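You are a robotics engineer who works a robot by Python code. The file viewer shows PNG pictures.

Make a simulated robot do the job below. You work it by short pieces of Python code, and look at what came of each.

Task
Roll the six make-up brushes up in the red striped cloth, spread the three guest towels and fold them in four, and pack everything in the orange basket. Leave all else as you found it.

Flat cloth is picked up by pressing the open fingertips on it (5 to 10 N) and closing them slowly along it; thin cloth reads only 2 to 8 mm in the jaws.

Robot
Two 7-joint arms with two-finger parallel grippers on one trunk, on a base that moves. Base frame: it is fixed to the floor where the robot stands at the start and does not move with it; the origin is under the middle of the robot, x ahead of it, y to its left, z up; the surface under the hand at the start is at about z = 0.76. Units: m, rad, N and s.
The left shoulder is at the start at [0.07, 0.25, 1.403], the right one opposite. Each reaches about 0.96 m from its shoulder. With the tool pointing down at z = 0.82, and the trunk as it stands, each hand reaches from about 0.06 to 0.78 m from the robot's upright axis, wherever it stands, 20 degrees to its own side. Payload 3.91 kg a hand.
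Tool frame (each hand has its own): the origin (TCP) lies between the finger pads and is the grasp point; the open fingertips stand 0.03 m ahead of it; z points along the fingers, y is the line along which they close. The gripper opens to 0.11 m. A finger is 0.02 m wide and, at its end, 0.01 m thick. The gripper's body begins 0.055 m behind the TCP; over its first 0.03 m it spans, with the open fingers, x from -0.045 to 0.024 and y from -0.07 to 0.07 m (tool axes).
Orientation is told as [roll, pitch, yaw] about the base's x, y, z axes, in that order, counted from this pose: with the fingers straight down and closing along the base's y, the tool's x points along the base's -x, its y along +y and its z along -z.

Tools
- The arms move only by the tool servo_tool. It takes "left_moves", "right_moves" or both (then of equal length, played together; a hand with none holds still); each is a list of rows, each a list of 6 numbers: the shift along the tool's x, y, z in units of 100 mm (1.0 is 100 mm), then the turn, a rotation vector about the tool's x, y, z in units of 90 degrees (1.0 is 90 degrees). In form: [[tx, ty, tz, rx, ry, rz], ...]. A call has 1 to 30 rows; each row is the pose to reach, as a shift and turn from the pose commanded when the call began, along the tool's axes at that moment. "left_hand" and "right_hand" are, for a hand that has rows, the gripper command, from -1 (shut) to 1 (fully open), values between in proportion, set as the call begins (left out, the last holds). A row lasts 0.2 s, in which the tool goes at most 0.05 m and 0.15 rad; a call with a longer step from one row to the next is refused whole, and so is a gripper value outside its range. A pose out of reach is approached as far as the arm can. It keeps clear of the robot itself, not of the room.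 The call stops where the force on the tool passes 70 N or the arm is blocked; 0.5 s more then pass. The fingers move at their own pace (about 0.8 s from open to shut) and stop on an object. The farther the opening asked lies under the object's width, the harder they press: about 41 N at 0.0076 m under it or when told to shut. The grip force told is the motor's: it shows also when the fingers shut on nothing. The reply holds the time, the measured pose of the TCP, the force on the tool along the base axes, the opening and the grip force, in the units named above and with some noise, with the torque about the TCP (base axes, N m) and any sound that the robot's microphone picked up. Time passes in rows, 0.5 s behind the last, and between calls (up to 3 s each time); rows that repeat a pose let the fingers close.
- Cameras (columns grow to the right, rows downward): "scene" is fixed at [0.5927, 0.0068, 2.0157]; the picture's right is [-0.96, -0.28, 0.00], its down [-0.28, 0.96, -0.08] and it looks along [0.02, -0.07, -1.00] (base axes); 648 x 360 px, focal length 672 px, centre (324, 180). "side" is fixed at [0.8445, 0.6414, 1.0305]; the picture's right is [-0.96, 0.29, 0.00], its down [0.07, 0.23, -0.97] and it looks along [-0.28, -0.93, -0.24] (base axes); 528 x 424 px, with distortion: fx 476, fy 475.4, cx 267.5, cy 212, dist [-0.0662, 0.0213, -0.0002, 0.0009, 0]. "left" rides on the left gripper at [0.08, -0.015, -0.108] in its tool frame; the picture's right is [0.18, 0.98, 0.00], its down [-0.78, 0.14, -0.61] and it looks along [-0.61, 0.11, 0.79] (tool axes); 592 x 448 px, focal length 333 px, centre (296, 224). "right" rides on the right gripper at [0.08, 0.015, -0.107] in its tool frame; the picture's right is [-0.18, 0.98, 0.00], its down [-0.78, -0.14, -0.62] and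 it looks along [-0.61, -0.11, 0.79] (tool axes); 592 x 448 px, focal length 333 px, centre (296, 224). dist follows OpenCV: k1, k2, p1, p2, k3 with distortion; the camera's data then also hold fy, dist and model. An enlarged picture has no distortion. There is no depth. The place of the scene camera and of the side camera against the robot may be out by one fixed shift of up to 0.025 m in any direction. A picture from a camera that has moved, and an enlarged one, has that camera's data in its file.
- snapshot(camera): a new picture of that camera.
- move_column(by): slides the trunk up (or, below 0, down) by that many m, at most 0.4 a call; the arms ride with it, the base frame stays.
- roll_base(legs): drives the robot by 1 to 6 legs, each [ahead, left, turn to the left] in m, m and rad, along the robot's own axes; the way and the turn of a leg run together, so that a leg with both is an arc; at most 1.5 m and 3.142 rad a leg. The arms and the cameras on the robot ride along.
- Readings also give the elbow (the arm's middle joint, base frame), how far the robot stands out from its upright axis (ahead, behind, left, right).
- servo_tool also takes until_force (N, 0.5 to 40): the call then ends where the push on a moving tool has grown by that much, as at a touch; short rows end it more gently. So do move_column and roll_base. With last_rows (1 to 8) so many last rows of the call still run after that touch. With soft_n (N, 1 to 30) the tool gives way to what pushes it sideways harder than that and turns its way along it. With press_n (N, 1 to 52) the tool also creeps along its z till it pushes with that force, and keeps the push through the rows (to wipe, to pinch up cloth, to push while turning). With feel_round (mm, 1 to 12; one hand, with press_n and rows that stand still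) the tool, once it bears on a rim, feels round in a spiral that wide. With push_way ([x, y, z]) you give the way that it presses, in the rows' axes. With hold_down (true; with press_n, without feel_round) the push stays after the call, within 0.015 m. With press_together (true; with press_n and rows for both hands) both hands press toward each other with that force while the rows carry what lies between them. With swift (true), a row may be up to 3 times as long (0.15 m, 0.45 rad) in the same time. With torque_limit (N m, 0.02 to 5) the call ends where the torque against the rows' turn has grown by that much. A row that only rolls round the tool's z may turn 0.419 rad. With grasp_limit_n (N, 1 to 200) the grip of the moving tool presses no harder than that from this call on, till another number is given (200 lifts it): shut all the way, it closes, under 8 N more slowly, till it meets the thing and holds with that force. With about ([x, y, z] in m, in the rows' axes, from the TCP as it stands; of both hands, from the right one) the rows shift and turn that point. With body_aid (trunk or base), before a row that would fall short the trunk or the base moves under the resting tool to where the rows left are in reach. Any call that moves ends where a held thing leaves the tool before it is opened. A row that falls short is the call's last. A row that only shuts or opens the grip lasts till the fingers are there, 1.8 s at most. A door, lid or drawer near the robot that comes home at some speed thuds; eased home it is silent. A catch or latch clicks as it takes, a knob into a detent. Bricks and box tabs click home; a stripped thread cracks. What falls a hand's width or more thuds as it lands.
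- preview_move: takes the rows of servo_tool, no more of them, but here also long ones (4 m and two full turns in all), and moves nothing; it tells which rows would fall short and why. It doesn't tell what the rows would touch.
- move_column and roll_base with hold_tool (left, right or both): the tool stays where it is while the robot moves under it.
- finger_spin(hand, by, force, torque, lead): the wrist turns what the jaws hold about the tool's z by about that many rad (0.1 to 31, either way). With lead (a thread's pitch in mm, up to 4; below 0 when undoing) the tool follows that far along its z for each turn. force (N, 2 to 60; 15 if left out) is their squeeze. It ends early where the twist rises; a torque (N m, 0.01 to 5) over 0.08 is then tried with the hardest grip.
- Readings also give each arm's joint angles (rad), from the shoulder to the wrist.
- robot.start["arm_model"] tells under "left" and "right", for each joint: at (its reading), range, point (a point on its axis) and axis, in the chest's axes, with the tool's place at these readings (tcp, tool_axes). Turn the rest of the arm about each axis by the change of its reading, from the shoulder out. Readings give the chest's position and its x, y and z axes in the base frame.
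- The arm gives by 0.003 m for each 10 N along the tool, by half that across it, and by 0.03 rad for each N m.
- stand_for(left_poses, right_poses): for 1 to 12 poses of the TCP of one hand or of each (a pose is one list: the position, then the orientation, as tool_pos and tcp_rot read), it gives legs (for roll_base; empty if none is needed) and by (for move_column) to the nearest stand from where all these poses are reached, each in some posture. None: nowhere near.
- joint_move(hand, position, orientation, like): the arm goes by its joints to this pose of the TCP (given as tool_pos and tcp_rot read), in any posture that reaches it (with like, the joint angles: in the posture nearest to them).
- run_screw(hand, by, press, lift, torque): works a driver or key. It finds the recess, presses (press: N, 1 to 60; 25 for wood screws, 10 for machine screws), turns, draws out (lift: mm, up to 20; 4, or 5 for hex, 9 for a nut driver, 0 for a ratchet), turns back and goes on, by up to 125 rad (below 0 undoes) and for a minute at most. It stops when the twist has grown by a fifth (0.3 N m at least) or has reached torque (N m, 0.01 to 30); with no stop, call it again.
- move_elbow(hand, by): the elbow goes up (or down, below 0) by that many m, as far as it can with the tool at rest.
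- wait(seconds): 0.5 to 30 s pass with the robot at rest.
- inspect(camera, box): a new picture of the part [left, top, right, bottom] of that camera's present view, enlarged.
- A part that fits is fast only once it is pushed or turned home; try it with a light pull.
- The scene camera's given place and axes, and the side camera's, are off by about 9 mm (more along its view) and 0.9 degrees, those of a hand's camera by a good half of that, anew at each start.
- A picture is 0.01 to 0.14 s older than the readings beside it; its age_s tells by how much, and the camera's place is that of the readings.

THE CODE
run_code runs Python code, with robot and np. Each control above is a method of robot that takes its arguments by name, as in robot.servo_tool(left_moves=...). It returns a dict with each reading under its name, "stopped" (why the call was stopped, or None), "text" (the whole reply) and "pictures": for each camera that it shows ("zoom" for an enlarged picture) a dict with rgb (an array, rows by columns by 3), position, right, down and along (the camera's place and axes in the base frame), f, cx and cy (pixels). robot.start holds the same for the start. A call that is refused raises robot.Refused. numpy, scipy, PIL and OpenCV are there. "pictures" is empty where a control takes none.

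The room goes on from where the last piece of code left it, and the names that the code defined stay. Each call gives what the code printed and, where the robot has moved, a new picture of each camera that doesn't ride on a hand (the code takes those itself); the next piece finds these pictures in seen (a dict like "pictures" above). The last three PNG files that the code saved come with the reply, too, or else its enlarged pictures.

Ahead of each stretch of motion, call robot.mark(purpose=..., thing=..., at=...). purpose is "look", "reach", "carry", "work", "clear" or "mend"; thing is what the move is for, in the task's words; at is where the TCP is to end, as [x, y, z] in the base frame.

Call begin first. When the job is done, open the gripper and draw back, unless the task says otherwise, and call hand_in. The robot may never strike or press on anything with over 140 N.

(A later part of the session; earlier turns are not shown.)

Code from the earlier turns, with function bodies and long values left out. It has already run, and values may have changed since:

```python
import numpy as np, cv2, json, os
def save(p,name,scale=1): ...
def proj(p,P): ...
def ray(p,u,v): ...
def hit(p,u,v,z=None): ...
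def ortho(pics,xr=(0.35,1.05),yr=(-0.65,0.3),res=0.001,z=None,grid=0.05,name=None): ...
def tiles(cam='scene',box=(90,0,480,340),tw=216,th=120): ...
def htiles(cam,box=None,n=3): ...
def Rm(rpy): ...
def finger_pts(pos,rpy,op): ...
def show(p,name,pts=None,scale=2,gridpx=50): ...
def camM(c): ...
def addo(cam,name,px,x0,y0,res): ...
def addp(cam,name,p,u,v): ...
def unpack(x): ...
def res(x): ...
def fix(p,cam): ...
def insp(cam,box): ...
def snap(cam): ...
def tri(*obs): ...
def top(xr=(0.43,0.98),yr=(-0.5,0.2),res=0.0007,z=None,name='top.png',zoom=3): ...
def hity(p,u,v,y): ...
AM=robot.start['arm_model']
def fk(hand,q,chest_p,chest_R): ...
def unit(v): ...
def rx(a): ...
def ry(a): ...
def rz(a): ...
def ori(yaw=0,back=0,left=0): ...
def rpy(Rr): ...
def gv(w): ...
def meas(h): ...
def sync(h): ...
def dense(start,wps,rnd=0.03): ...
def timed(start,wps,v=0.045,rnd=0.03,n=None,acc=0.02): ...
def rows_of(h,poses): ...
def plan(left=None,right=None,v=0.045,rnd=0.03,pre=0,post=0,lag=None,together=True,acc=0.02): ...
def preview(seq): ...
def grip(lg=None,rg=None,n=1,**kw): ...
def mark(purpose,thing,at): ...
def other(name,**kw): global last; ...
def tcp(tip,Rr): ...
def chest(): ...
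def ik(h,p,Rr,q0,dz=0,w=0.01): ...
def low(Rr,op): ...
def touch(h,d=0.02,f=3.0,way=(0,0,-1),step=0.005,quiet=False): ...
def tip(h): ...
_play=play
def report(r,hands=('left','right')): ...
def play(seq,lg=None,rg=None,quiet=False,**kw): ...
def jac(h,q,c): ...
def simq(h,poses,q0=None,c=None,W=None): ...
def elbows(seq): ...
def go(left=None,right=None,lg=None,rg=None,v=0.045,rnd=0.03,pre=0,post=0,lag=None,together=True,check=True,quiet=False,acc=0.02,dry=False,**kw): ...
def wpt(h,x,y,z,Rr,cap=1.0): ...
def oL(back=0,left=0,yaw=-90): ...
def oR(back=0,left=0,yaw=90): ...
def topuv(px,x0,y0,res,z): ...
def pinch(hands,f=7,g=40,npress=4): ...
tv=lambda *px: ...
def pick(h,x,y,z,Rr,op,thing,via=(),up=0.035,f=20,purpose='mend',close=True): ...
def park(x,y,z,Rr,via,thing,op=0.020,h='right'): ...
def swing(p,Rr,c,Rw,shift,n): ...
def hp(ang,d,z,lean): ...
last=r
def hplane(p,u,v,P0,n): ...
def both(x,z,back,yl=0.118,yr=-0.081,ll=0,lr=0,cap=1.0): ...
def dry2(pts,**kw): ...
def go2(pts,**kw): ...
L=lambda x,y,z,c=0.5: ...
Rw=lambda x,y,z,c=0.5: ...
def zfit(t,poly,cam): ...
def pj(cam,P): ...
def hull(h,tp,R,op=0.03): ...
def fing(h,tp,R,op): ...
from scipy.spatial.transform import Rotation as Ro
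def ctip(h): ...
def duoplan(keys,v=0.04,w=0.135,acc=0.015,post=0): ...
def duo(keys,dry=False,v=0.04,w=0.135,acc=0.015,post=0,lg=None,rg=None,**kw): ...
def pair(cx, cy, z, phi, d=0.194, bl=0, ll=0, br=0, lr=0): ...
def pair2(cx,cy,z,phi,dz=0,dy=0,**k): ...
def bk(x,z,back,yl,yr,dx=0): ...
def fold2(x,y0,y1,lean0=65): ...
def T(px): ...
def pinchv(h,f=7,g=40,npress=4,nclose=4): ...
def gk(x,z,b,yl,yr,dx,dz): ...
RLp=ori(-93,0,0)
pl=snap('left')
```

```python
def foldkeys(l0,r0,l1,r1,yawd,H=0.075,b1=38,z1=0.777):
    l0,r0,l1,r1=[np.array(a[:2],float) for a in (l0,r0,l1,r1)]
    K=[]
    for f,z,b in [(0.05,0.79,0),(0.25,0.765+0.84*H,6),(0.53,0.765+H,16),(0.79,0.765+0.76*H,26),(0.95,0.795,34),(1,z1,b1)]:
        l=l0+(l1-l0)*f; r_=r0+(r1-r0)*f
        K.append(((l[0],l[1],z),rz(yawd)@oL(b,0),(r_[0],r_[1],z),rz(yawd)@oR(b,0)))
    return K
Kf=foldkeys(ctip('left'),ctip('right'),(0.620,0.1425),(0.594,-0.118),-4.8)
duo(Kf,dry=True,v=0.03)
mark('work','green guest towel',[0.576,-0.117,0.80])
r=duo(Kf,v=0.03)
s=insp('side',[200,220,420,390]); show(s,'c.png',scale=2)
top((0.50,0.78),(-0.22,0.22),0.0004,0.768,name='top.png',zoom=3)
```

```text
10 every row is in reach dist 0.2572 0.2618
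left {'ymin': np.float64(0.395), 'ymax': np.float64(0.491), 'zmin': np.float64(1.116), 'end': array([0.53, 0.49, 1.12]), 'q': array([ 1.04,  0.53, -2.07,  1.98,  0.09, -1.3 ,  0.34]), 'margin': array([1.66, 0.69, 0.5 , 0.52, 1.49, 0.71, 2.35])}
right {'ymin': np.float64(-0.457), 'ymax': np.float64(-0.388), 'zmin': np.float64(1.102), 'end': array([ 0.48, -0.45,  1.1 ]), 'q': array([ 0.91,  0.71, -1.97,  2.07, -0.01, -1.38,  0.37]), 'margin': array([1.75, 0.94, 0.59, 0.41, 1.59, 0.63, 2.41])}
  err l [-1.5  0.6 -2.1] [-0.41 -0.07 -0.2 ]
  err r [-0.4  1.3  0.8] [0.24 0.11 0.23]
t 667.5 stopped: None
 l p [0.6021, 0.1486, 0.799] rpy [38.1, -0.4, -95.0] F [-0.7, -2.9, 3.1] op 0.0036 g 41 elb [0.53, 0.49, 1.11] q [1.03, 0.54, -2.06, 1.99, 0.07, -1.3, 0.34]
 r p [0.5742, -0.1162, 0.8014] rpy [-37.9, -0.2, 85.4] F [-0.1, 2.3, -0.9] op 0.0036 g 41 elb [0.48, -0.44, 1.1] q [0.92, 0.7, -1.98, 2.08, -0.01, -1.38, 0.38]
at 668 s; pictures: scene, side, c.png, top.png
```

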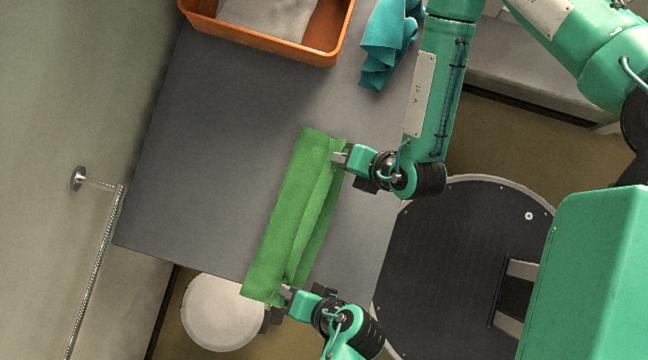

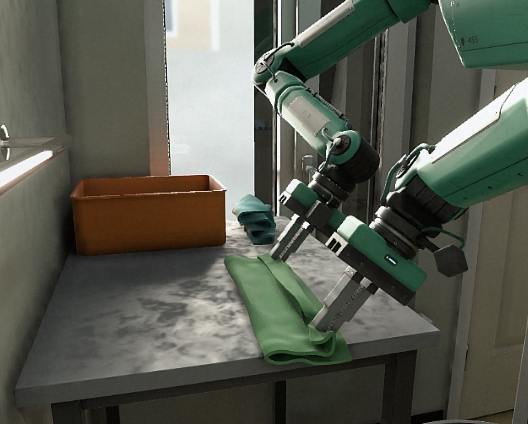

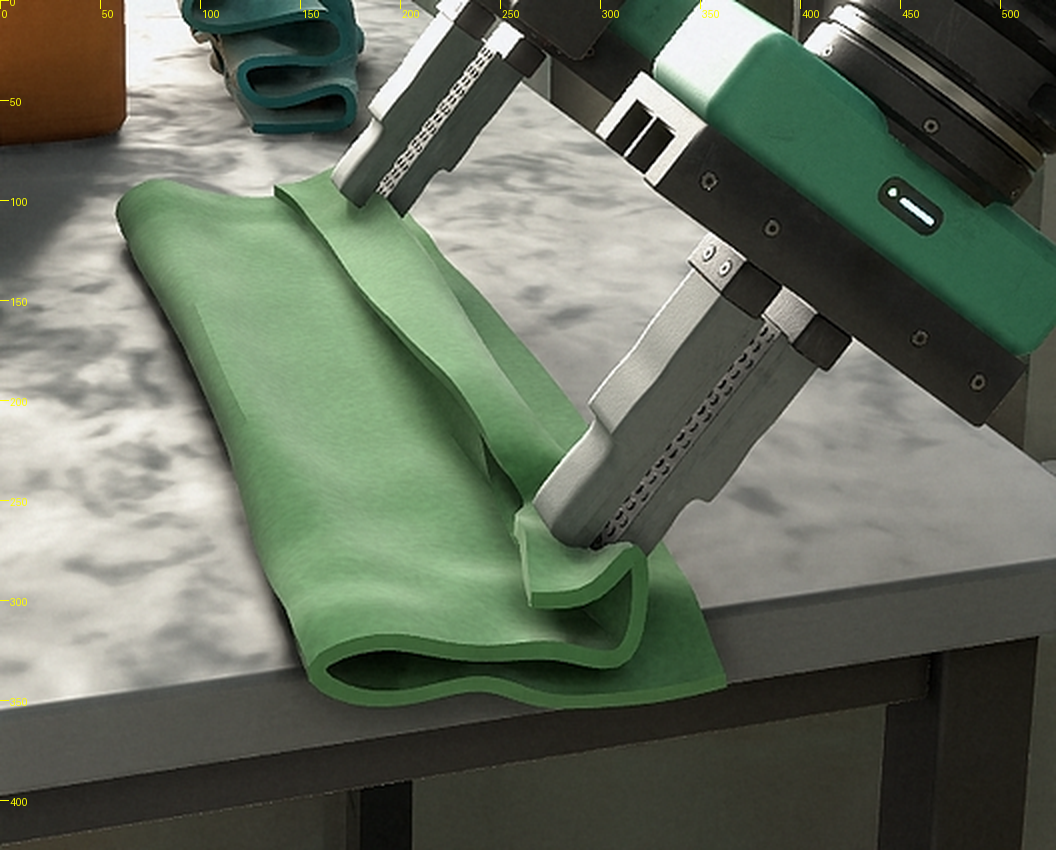

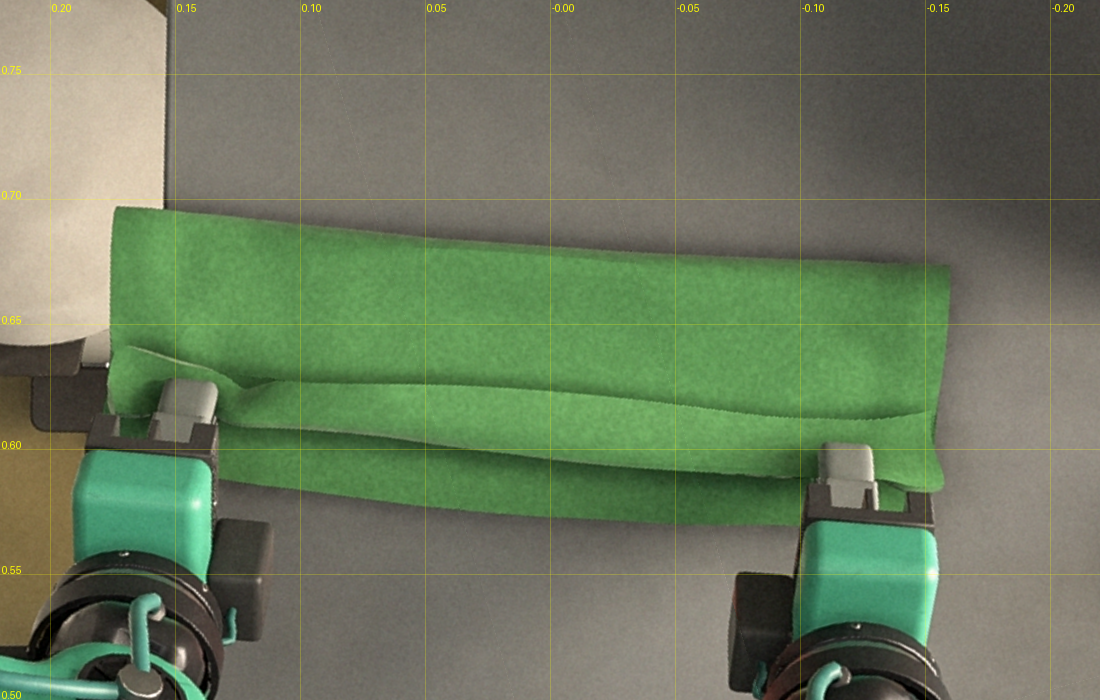

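```python
u=np.array([0.996,-0.084,0]); l=ctip('left'); r_=ctip('right'); ez=np.array([0,0,1.0])
Rl=rz(-4.8)@oL(38,0); Rr=rz(-4.8)@oR(38,0)
K=[(l+0.008*u+0.022*ez+[0,-0.001,0],Rl,r_+0.008*u+0.022*ez+[0,0.001,0],Rr),(l+0.026*u+0.026*ez+[0,-0.001,0],Rl,r_+0.026*u+0.026*ez+[0,0.001,0],Rr),(l+0.028*u+0.003*ez+[0,-0.001,0],Rl,r_+0.028*u+0.002*ez+[0,0.001,0],Rr)]
r=duo(K,v=0.014,acc=0.01)
s=insp('side',[200,220,420,390]); show(s,'c.png',scale=2)
top((0.50,0.78),(-0.22,0.22),0.0004,0.768,name='top.png',zoom=3)
```

```text
err l [-0.8  0.6 -2.2] [-0.39  0.1  -0.08]
  err r [ 0.5 -0.9 -0.6] [0.13 0.17 0.17]
t 669.2 stopped: None
 l p [0.6307, 0.1453, 0.8019] rpy [37.9, -0.4, -94.9] F [-0.4, -3.0, 2.4] op 0.0036 g 41 elb [0.53, 0.49, 1.12] q [1.06, 0.53, -2.03, 1.94, 0.12, -1.25, 0.3]
 r p [0.6026, -0.1185, 0.8028] rpy [-37.8, -0.1, 85.4] F [-0.3, 1.7, -0.8] op 0.0036 g 41 elb [0.48, -0.44, 1.11] q [0.95, 0.7, -1.96, 2.04, 0.04, -1.33, 0.35]
at 669 s; pictures: scene, side, c.png, top.png
```

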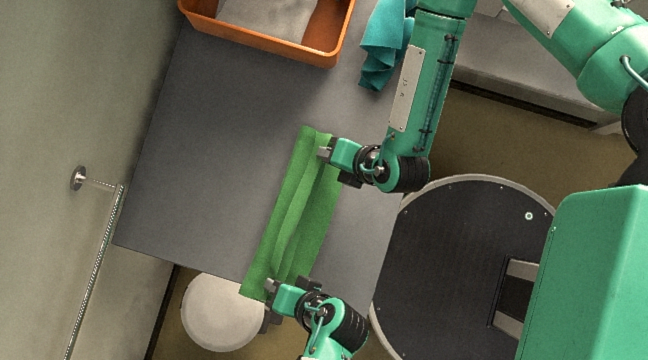

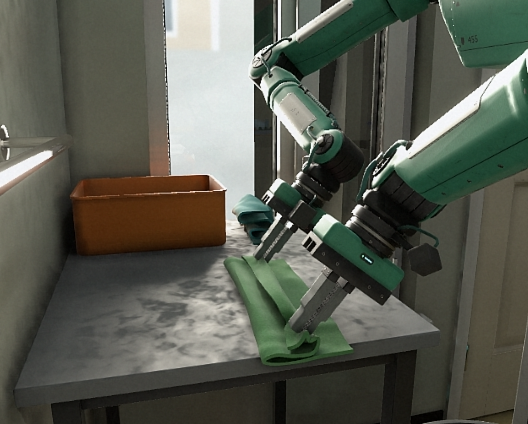

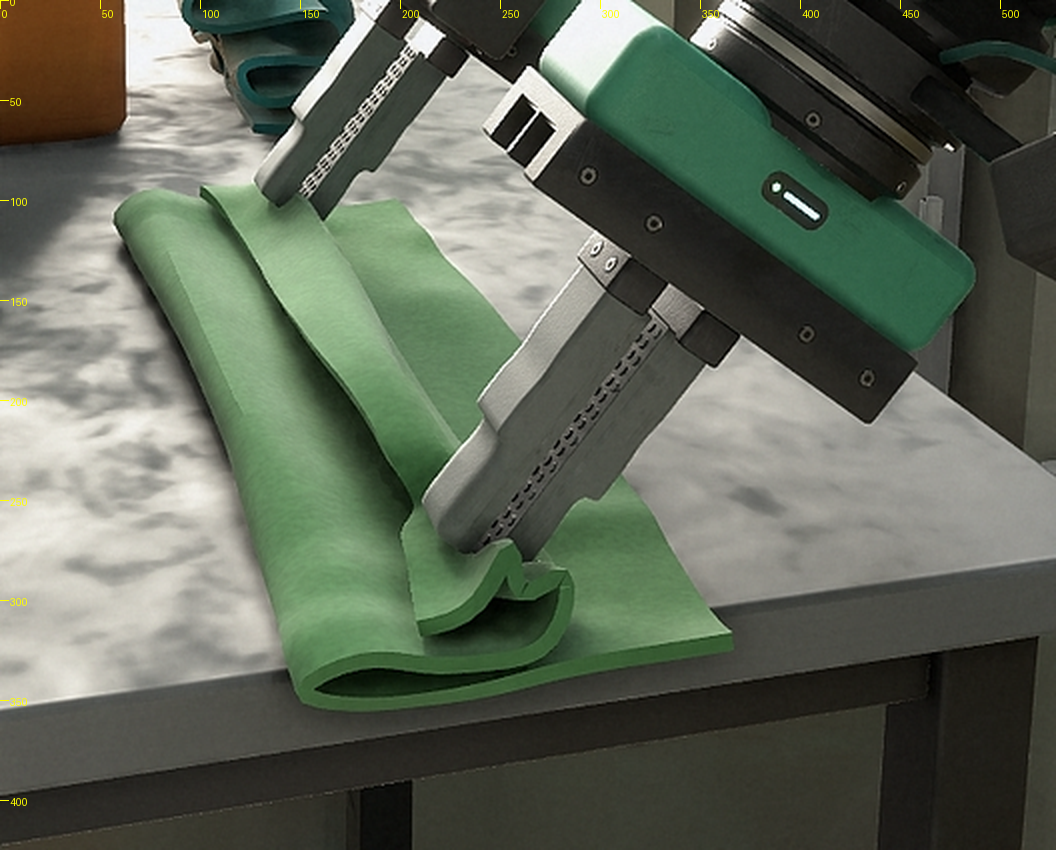

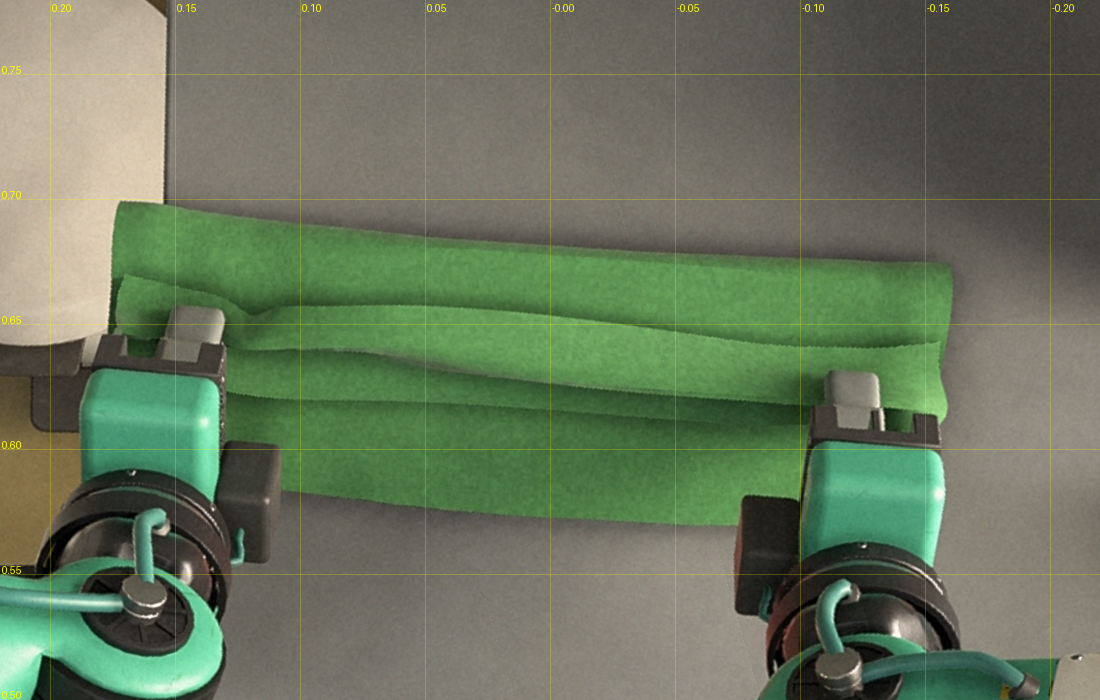

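```python
nl=np.array([0.590,0.1452,0]); nr=np.array([0.569,-0.1148,0])
def fk(d,z,b): return (nl+d*u+z*ez,rz(-4.8)@oL(b,0),nr+d*u+z*ez,rz(-4.8)@oR(b,0))
mark('mend','green guest towel',[0.60,-0.119,0.805])
K=[fk(0.075,0.82,30),fk(0.128,0.842,18)]
r=duo(K,v=0.028)
s=insp('side',[160,200,420,390]); show(s,'c.png',scale=2)
top((0.50,0.78),(-0.22,0.22),0.0004,0.768,name='top.png',zoom=3)
```

```text
Traceback (most recent call last):
  File "code166", line 38, in duo
    tx=preview(seq); el=elbows(seq)
                        ~~~~~~^^^^^
  File "code28", line 5, in elbows
    o=simq(h,s); E=np.array([x[1][3] for x in o]); Q=np.array([x[0] for x in o]); rng=np.array(AM[h]['range'])
  File "code27", line 17, in simq
    a,b,pts,J=jac(h,q,c); e=np.r_[p-a,Rot.from_matrix(Rr@b.T).as_rotvec()]*(1/(3-it) if it<2 else 1)
              ~~~^^^^^^^
  File "code27", line 7, in jac
    a,b,pts=fk(h,q,*c); J=np.zeros((6,7))
            ~~^^^^^^^^
TypeError: fk() takes 3 positional arguments but 4 were given
at 669 s; pictures: scene, side
```

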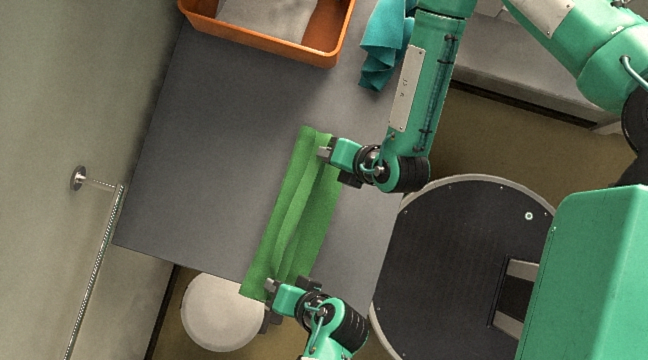

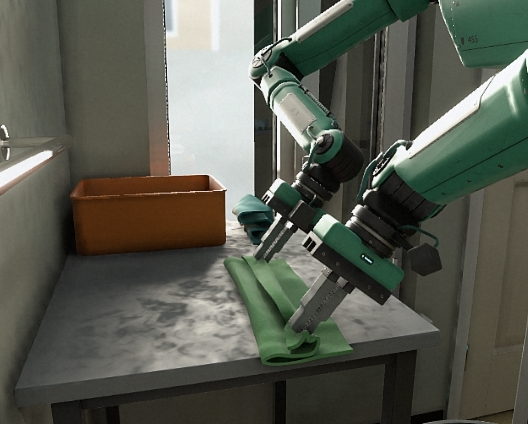

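```python
gkey=fk
import dis
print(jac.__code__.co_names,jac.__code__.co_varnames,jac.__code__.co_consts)
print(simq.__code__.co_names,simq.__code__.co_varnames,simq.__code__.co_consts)
print({k:(np.array(v).shape) for k,v in AM['right'].items()})
print({k:v for k,v in last.items() if 'chest' in k or 'elbow' in k or 'joint' in k or 'tool_pos' in k or 'rot' in k})
dis.dis(jac)
```

```text
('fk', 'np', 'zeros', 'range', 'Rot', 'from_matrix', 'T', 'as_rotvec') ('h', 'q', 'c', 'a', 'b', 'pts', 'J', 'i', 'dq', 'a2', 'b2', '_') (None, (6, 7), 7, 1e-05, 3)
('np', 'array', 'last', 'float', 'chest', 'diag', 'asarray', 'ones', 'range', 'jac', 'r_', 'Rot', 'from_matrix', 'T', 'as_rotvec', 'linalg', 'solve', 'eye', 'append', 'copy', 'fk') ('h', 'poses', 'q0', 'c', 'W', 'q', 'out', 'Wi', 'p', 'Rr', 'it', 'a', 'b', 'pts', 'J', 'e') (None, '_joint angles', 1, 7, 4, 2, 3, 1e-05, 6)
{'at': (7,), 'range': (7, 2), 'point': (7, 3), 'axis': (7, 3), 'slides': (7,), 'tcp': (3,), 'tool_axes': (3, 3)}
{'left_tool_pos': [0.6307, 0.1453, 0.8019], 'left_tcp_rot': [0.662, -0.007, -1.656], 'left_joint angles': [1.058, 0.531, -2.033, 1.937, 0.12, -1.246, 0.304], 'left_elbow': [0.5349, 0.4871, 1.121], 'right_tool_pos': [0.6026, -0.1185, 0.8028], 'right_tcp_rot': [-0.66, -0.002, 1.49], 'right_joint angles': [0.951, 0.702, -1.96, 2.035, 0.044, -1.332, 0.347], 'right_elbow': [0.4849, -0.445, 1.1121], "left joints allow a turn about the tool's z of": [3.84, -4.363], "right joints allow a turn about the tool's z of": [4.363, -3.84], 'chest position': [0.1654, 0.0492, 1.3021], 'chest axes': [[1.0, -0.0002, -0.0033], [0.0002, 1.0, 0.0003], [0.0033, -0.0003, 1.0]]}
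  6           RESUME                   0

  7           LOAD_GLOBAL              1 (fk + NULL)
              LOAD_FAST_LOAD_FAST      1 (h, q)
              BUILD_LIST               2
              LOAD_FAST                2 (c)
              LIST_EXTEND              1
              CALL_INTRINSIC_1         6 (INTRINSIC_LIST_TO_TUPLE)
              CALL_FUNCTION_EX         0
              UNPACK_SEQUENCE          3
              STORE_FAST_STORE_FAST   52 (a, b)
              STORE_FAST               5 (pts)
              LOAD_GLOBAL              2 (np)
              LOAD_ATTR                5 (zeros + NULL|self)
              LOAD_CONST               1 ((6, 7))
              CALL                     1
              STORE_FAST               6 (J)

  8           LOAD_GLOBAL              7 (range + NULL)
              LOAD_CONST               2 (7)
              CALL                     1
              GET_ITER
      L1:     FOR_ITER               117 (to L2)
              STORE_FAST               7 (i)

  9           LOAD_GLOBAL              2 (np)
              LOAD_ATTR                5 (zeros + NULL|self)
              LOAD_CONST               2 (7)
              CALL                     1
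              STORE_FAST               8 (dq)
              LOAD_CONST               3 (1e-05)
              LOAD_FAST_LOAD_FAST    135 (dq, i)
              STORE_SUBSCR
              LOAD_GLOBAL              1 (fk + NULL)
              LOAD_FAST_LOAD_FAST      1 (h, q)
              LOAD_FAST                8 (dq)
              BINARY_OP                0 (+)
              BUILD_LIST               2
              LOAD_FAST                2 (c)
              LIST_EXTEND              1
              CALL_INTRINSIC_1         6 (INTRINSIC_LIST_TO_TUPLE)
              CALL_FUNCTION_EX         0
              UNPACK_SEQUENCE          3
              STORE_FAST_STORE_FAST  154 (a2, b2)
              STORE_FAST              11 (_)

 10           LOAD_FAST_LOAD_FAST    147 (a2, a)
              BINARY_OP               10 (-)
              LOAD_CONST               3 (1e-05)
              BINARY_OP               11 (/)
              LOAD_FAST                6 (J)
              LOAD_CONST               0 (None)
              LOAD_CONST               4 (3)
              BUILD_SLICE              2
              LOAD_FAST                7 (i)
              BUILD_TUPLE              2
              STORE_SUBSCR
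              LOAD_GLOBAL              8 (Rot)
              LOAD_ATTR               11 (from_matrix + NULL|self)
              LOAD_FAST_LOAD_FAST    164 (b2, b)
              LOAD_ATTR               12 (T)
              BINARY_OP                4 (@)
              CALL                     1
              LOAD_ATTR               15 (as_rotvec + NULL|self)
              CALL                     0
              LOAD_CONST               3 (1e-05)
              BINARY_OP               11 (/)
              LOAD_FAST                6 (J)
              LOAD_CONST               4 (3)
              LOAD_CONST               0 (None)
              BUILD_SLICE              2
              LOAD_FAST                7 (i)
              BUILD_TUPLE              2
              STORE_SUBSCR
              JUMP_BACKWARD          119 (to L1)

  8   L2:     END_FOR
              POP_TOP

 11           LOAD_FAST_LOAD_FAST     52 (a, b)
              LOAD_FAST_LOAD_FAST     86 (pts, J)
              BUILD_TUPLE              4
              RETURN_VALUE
at 669 s; pictures: none, as the robot has not moved
```

```python
c=chest() if chest.__code__.co_argcount==0 else chest(last)
print(c)
def _fk(h,q,cp,cR,tr):
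    m=AM[h]; Rr=np.eye(3); t=np.zeros(3); pts=[]
    for i in range(7):
        P=np.array(m['point'][i]); ax=np.array(m['axis'][i],float); ax=ax/np.linalg.norm(ax)
        pts.append(Rr@P+t)
        Ri=Ro.from_rotvec(ax*(q[i]-m['at'][i])).as_matrix()
        t=t+Rr@(P-Ri@P); Rr=Rr@Ri
    TA=np.array(m['tool_axes']); TA=TA.T if tr else TA
    return cp+cR@(Rr@np.array(m['tcp'])+t), cR@Rr@TA, [cp+cR@x for x in pts]
for tr in (0,1):
  for h in('left','right'):
    a,b,pts=_fk(h,np.array(last[h+'_joint angles']),*c,tr)
    print(tr,h,np.round(a-last[h+'_tool_pos'],4),round(Ro.from_matrix(b@meas(h)[1].T).magnitude(),4),np.round(pts[3]-last[h+'_elbow'],3))
```

```text
(array([0.1654, 0.0492, 1.3021]), array([[ 1.0e+00,  2.0e-04,  3.3e-03],
       [-2.0e-04,  1.0e+00, -3.0e-04],
       [-3.3e-03,  3.0e-04,  1.0e+00]]))
0 left [-0.0025  0.0005  0.0022] 0.0133 [ 0. -0. -0.]
0 right [-0.0028  0.0004  0.0021] 0.0104 [-0.     0.001 -0.   ]
1 left [-0.0025  0.0005  0.0022] 0.0029 [ 0. -0. -0.]
1 right [-0.0028  0.0004  0.0021] 0.0034 [-0.     0.001 -0.   ]
at 669 s; pictures: none, as the robot has not moved
```

```python
def fk(h,q,cp,cR): return _fk(h,q,cp,cR,1)
mark('mend','green guest towel',[0.60,-0.119,0.805])
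K=[gkey(0.075,0.82,30),gkey(0.128,0.842,18)]
r=duo(K,v=0.028)
s=insp('side',[160,200,420,390]); show(s,'c.png',scale=2)
top((0.50,0.78),(-0.22,0.22),0.0004,0.768,name='top.png',zoom=3)
```

```text
err l [-0.4  0.7 -3. ] [-0.51  0.05 -0.37]
  err r [0.2 0.3 0.8] [ 0.5  -0.26  0.17]
t 670.8 stopped: None
 l p [0.7099, 0.1399, 0.868] rpy [18.0, -0.5, -95.2] F [-1.1, -3.4, 0.3] op 0.0031 g 42 elb [0.58, 0.48, 1.2] q [1.3, 0.51, -1.92, 1.8, 0.86, -1.11, -0.1]
 r p [0.6865, -0.1255, 0.8713] rpy [-18.2, -0.5, 85.4] F [0.2, 2.5, -1.0] op 0.0036 g 41 elb [0.52, -0.45, 1.19] q [1.22, 0.73, -1.83, 1.94, 0.78, -1.18, -0.04]
at 671 s; pictures: scene, side, c.png, top.png
```

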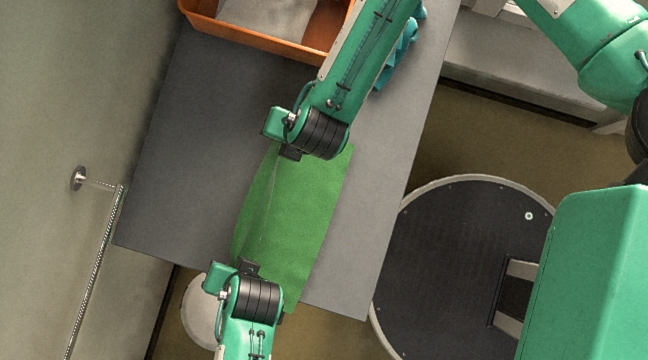

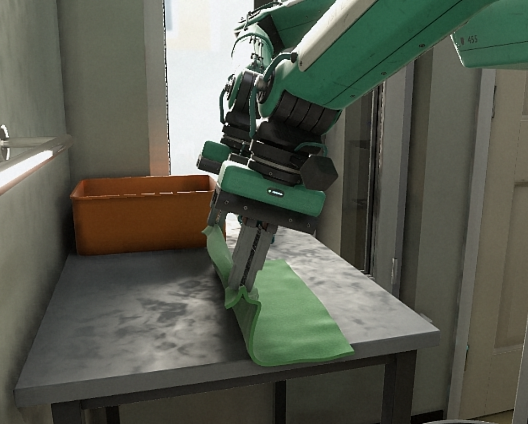

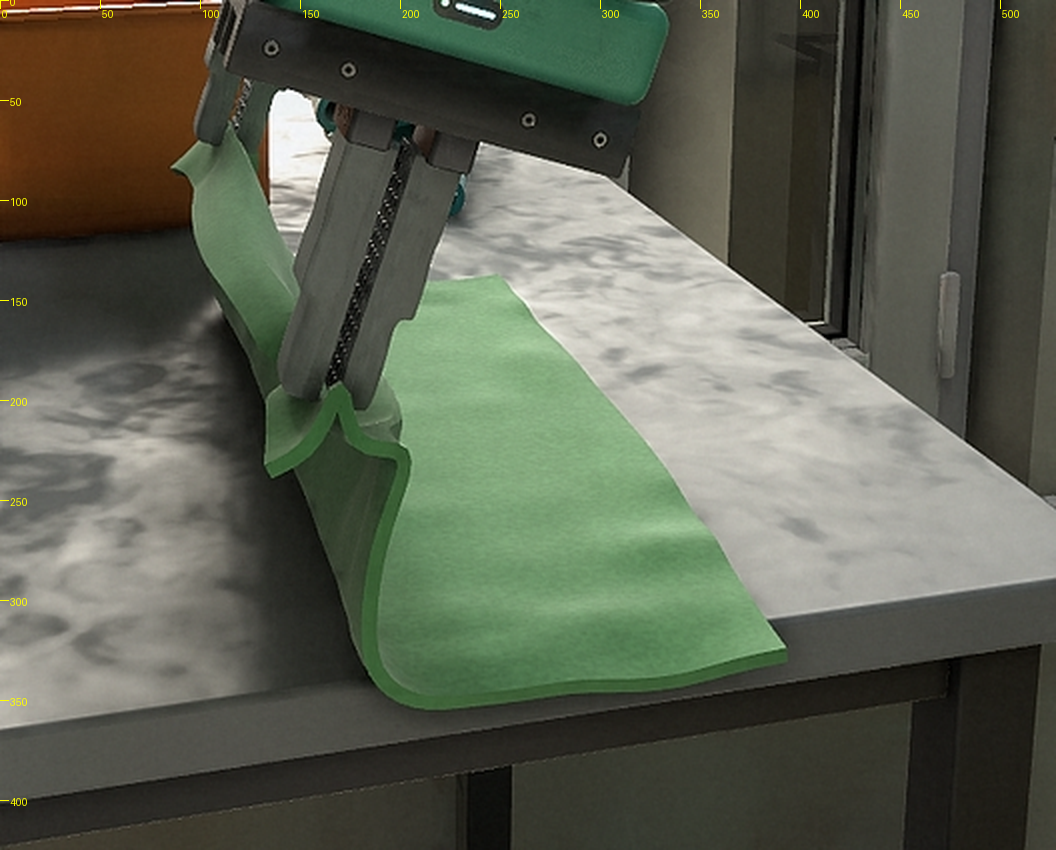

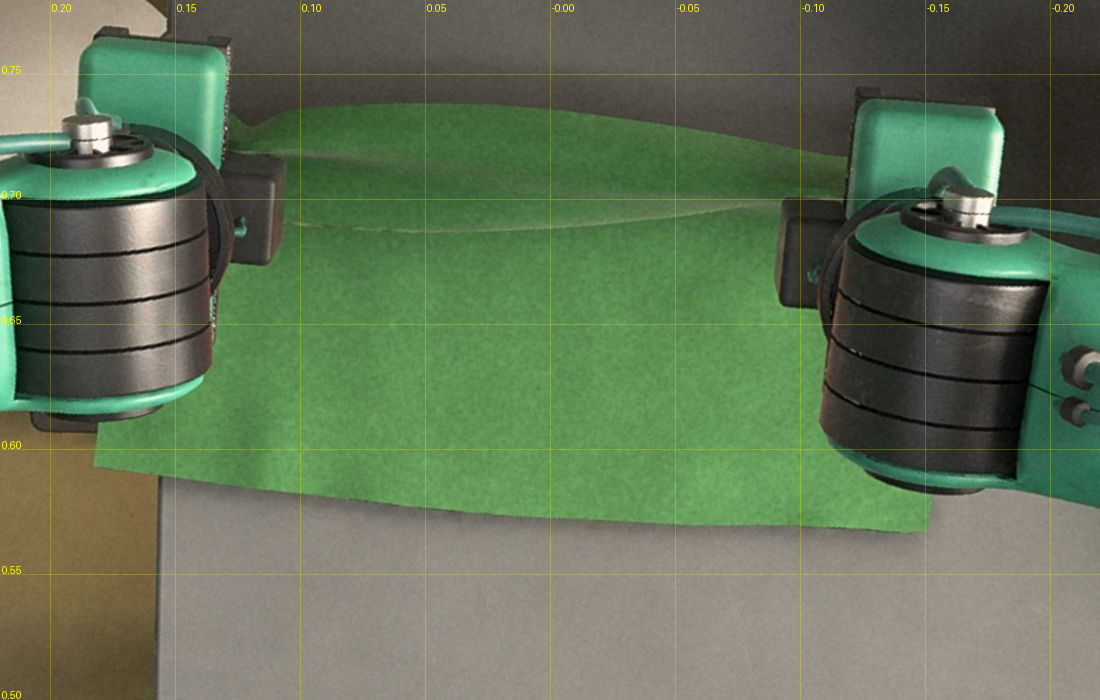

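```python
K=[gkey(0.124,0.826,22),gkey(0.098,0.808,29),gkey(0.07,0.794,35),gkey(0.052,0.783,38)]
r=duo(K,v=0.018)
s=insp('side',[200,220,420,390]); show(s,'c.png',scale=2)
top((0.50,0.78),(-0.22,0.22),0.0004,0.768,name='top.png',zoom=3)
```

```text
err l [-1.   0.8 -2.8] [-0.37  0.33 -0.2 ]
  err r [-0.4  0.4 -0.1] [0.13 0.17 0.29]
t 672.9 stopped: None
 l p [0.6244, 0.1472, 0.8043] rpy [37.7, -0.4, -95.0] F [-1.1, -3.5, 1.3] op 0.0031 g 40 elb [0.54, 0.49, 1.12] q [1.06, 0.53, -2.05, 1.96, 0.12, -1.26, 0.32]
 r p [0.601, -0.1182, 0.8065] rpy [-37.8, -0.1, 85.5] F [0.3, 2.3, -1.3] op 0.0034 g 41 elb [0.48, -0.45, 1.11] q [0.94, 0.71, -1.94, 2.04, 0.04, -1.34, 0.33]
at 673 s; pictures: scene, side, c.png, top.png
```

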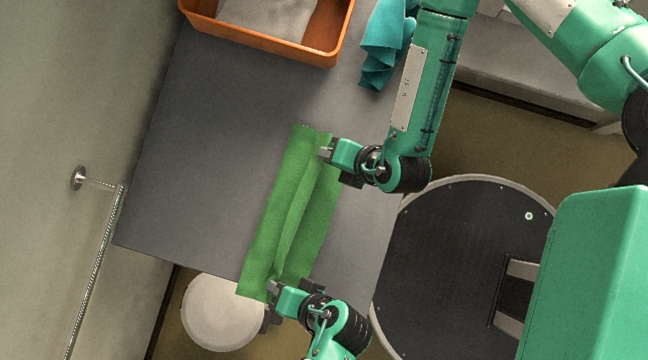

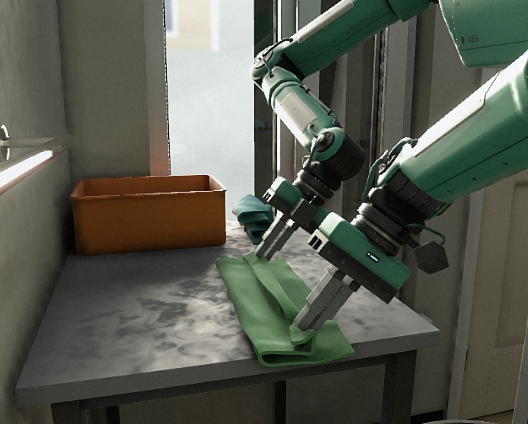

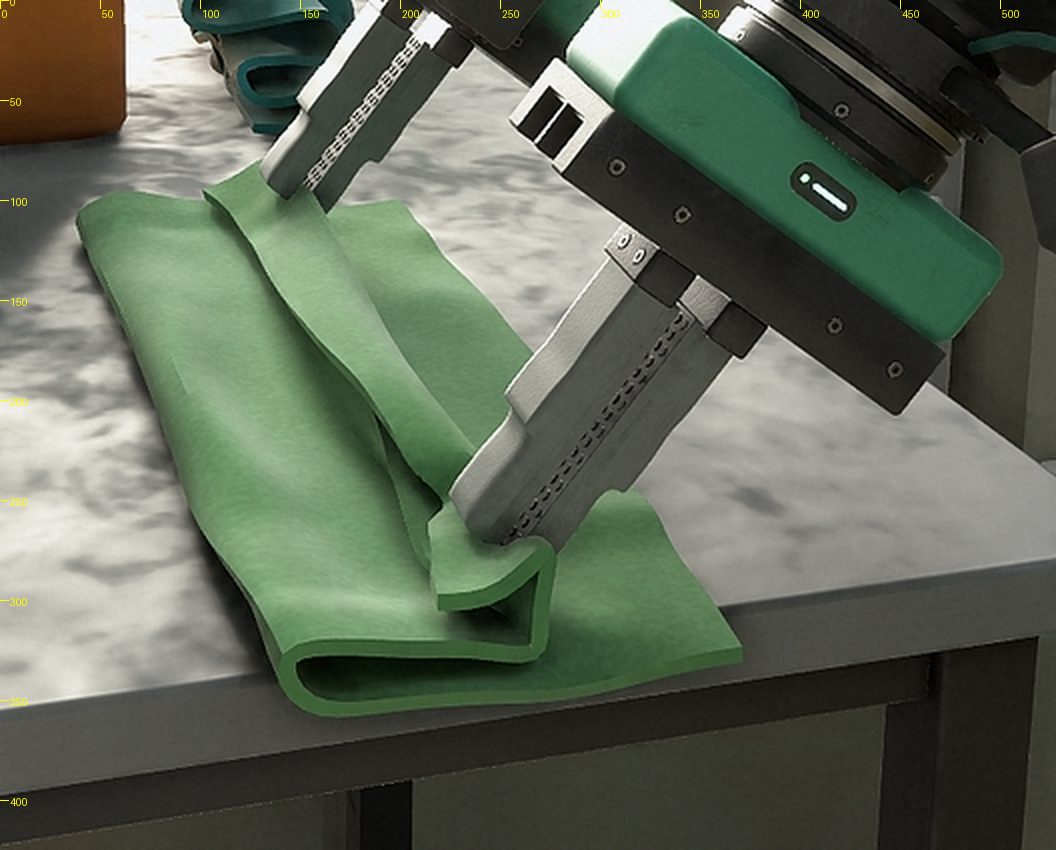

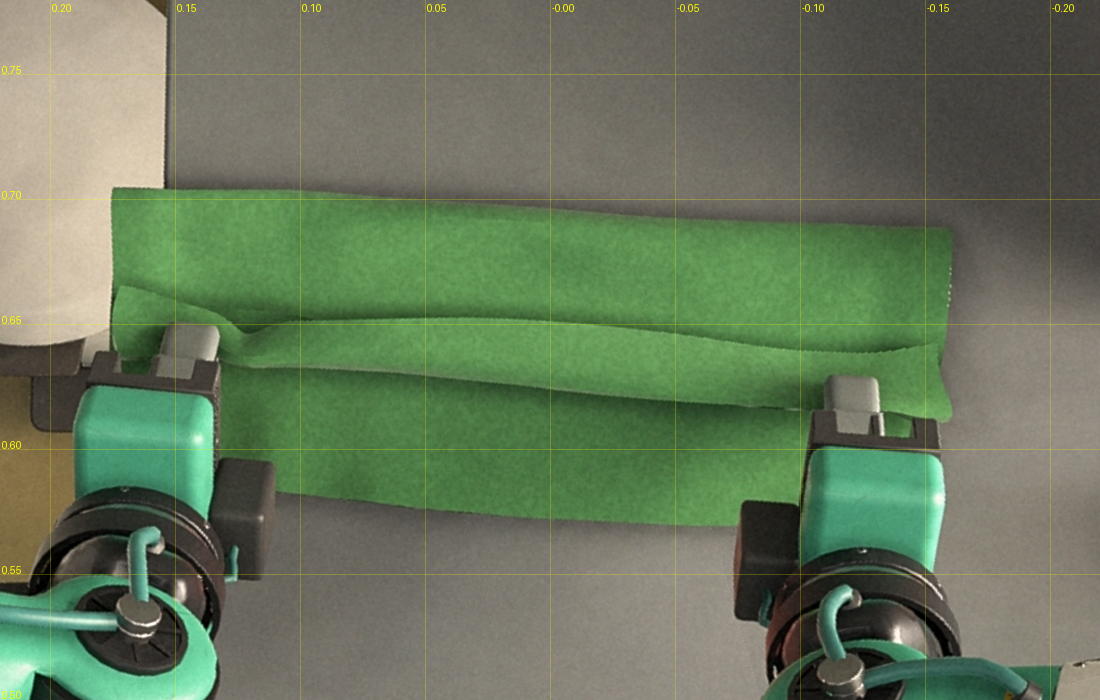

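```python
print(tip('left'),tip('right'))
print(ctip('left'),ctip('right'))
import inspect as _i
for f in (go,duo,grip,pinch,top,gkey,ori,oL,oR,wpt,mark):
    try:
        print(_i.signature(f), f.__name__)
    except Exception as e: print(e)
print(nl,nr,u,ez)
top((0.45,0.80),(-0.25,0.25),0.0007,0.77,'t.png')
p=snap('side'); show(p,'s.png',scale=2)
```

```text
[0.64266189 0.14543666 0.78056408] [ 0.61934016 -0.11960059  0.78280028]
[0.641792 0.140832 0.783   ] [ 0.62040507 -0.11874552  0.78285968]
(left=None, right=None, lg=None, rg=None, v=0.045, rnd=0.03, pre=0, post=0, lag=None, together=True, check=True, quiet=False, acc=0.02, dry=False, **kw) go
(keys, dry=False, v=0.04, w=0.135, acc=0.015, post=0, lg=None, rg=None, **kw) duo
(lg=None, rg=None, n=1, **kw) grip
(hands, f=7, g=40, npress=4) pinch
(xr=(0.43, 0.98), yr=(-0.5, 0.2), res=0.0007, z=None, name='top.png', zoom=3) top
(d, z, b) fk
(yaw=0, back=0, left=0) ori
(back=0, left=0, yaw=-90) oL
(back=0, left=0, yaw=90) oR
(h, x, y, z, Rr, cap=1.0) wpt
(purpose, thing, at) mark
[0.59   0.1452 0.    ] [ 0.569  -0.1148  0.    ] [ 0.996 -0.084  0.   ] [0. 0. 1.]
at 673 s; pictures: t.png, s.png
```

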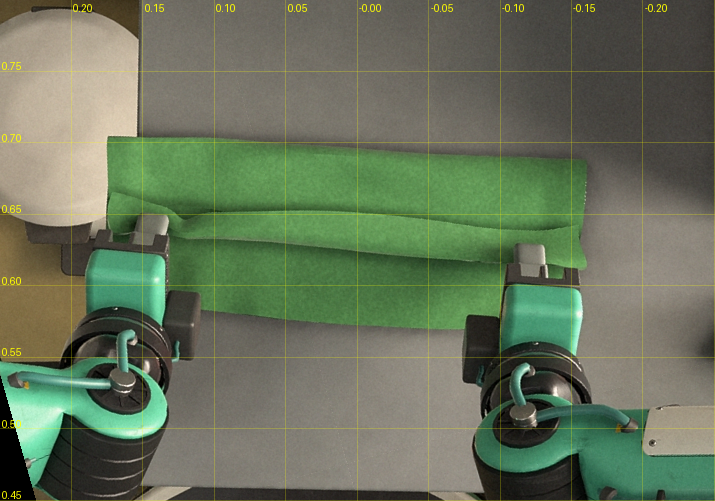

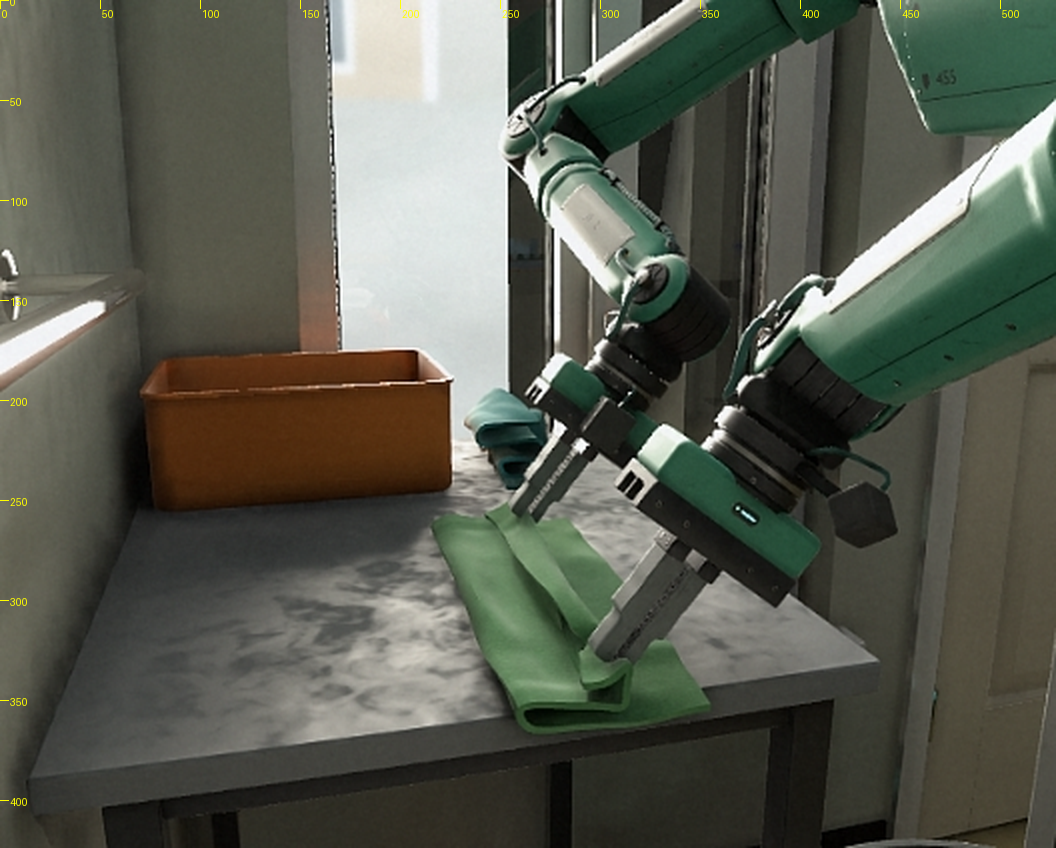

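```python
k0=gkey(0.052,0.783,38); print(k0[0],k0[2])
mark('clear','green guest towel',[0.58,0.146,0.80])
import inspect as _i
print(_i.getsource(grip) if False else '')
r=duo([gkey(0.052,0.783,38),gkey(0.03,0.783,38),gkey(0.005,0.787,38),gkey(-0.015,0.802,38)],dry=True)
print(r if not isinstance(r,(list,tuple)) else len(r))
print(grip.__doc__, go.__doc__, duo.__doc__)
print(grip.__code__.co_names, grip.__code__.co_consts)
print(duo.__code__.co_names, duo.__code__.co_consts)
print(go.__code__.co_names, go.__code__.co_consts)
```

```text
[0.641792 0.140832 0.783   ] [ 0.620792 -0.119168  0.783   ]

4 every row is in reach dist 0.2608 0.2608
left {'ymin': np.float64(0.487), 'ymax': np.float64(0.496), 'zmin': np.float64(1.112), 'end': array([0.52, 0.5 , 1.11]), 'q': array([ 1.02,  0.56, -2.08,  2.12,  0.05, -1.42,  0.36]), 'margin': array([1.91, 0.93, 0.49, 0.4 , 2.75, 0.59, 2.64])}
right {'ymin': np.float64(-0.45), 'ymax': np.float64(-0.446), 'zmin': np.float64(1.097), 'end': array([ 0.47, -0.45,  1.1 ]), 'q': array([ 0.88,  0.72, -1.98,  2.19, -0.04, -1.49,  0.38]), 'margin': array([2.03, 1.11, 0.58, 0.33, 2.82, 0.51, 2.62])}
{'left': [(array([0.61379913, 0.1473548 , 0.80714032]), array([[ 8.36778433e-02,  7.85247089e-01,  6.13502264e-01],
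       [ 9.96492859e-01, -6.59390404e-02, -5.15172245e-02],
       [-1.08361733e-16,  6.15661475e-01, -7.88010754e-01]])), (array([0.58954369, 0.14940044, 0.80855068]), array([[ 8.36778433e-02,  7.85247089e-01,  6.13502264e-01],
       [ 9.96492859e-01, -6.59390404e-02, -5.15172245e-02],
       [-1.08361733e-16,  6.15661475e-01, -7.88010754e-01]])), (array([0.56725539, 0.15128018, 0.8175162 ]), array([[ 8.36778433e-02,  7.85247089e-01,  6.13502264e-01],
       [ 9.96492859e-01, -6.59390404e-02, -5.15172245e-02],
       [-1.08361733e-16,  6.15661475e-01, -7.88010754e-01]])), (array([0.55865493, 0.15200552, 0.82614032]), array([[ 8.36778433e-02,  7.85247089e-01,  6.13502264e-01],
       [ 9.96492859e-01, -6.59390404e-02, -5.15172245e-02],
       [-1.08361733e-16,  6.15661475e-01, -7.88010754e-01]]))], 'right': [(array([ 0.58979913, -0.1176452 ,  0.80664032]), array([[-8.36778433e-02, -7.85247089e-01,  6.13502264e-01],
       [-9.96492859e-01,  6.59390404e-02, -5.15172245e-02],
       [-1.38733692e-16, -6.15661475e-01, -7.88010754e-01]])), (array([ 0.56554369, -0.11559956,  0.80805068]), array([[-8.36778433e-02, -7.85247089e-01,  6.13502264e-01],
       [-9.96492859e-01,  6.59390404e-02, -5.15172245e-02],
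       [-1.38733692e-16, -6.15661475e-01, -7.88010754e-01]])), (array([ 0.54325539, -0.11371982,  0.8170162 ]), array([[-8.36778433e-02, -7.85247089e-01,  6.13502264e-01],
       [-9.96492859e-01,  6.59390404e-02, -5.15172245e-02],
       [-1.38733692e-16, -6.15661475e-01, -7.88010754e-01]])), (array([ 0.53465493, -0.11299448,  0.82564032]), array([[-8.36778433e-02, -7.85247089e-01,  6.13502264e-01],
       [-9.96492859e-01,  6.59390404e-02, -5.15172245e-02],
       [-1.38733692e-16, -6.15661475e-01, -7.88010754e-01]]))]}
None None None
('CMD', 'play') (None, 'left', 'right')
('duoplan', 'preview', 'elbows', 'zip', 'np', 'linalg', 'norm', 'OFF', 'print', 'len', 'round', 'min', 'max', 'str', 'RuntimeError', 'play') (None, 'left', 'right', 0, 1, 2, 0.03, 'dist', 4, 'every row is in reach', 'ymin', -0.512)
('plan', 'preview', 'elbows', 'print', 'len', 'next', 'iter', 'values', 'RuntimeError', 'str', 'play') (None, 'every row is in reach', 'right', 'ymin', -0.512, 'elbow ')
at 673 s; pictures: scene, side
```

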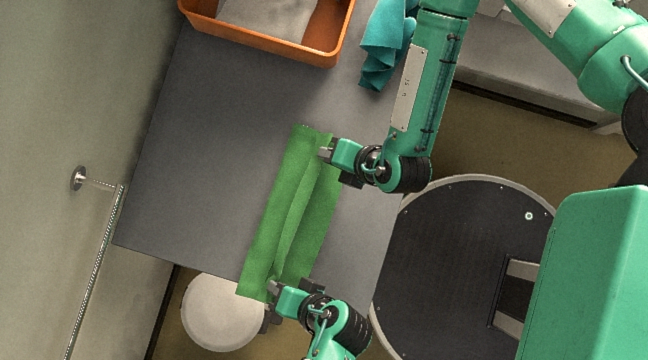

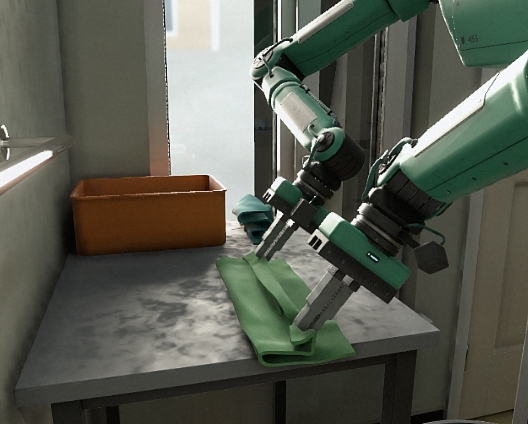

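```python
import dis
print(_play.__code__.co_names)
ins=list(dis.get_instructions(_play))
s=' '.join(str(i.argval) for i in ins if i.argval is not None and i.opname.startswith(('LOAD','STORE','BINARY','COMPARE')))
print(s[:1500])
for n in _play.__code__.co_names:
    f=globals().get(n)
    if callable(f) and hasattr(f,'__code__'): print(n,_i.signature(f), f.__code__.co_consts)
```

```text
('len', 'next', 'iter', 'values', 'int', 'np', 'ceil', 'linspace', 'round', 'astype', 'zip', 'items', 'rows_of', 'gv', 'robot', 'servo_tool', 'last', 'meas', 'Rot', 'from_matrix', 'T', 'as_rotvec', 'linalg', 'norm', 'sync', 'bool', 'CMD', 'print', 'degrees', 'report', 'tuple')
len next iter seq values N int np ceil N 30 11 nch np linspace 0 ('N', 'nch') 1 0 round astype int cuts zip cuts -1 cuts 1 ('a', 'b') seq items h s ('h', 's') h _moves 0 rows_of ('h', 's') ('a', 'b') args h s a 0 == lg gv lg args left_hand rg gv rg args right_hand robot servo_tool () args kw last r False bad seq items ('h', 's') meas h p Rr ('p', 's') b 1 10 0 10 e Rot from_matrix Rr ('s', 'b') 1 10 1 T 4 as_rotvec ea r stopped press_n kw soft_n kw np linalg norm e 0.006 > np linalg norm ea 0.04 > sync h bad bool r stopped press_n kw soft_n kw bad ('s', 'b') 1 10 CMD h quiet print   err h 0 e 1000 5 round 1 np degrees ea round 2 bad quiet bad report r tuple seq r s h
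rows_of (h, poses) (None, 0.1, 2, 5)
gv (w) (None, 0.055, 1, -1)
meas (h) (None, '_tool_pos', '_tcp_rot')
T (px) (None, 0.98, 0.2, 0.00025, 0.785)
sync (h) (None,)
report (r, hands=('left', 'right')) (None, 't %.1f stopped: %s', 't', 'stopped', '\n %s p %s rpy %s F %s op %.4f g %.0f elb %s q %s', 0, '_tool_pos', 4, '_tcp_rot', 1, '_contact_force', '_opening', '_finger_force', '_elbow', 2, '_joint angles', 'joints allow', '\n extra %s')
at 673 s; pictures: none, as the robot has not moved
```

```python
mark('clear','green guest towel',[0.575,0.146,0.82])
r=duo([gkey(0.052,0.783,38),gkey(0.045,0.783,38),gkey(0.03,0.783,38),gkey(0.005,0.787,38),gkey(-0.015,0.802,38)],v=0.012,lg=0.016,rg=0.016)
top((0.45,0.80),(-0.25,0.25),0.0007,0.77,'t.png')
p=insp('side',[190,220,400,390]); show(p,'s.png',scale=1)
```

```text
err l [-0.7  1.3 -2.9] [-0.24 -0.08 -0.31]
  err r [ 0.3 -1.4 -0.3] [ 0.15 -0.23 -0.23]
t 674.8 stopped: None
 l p [0.558, 0.1533, 0.8232] rpy [38.1, -0.2, -95.1] F [-1.0, -1.0, 0.2] op 0.0162 g 0 elb [0.52, 0.5, 1.11] q [1.01, 0.56, -2.08, 2.12, 0.03, -1.42, 0.36]
 r p [0.535, -0.1144, 0.8253] rpy [-38.2, -0.2, 85.0] F [-0.2, 0.2, -1.5] op 0.0154 g 0 elb [0.47, -0.45, 1.1] q [0.87, 0.72, -1.98, 2.2, -0.06, -1.5, 0.38]
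at 675 s; pictures: scene, side, t.png, s.png
```

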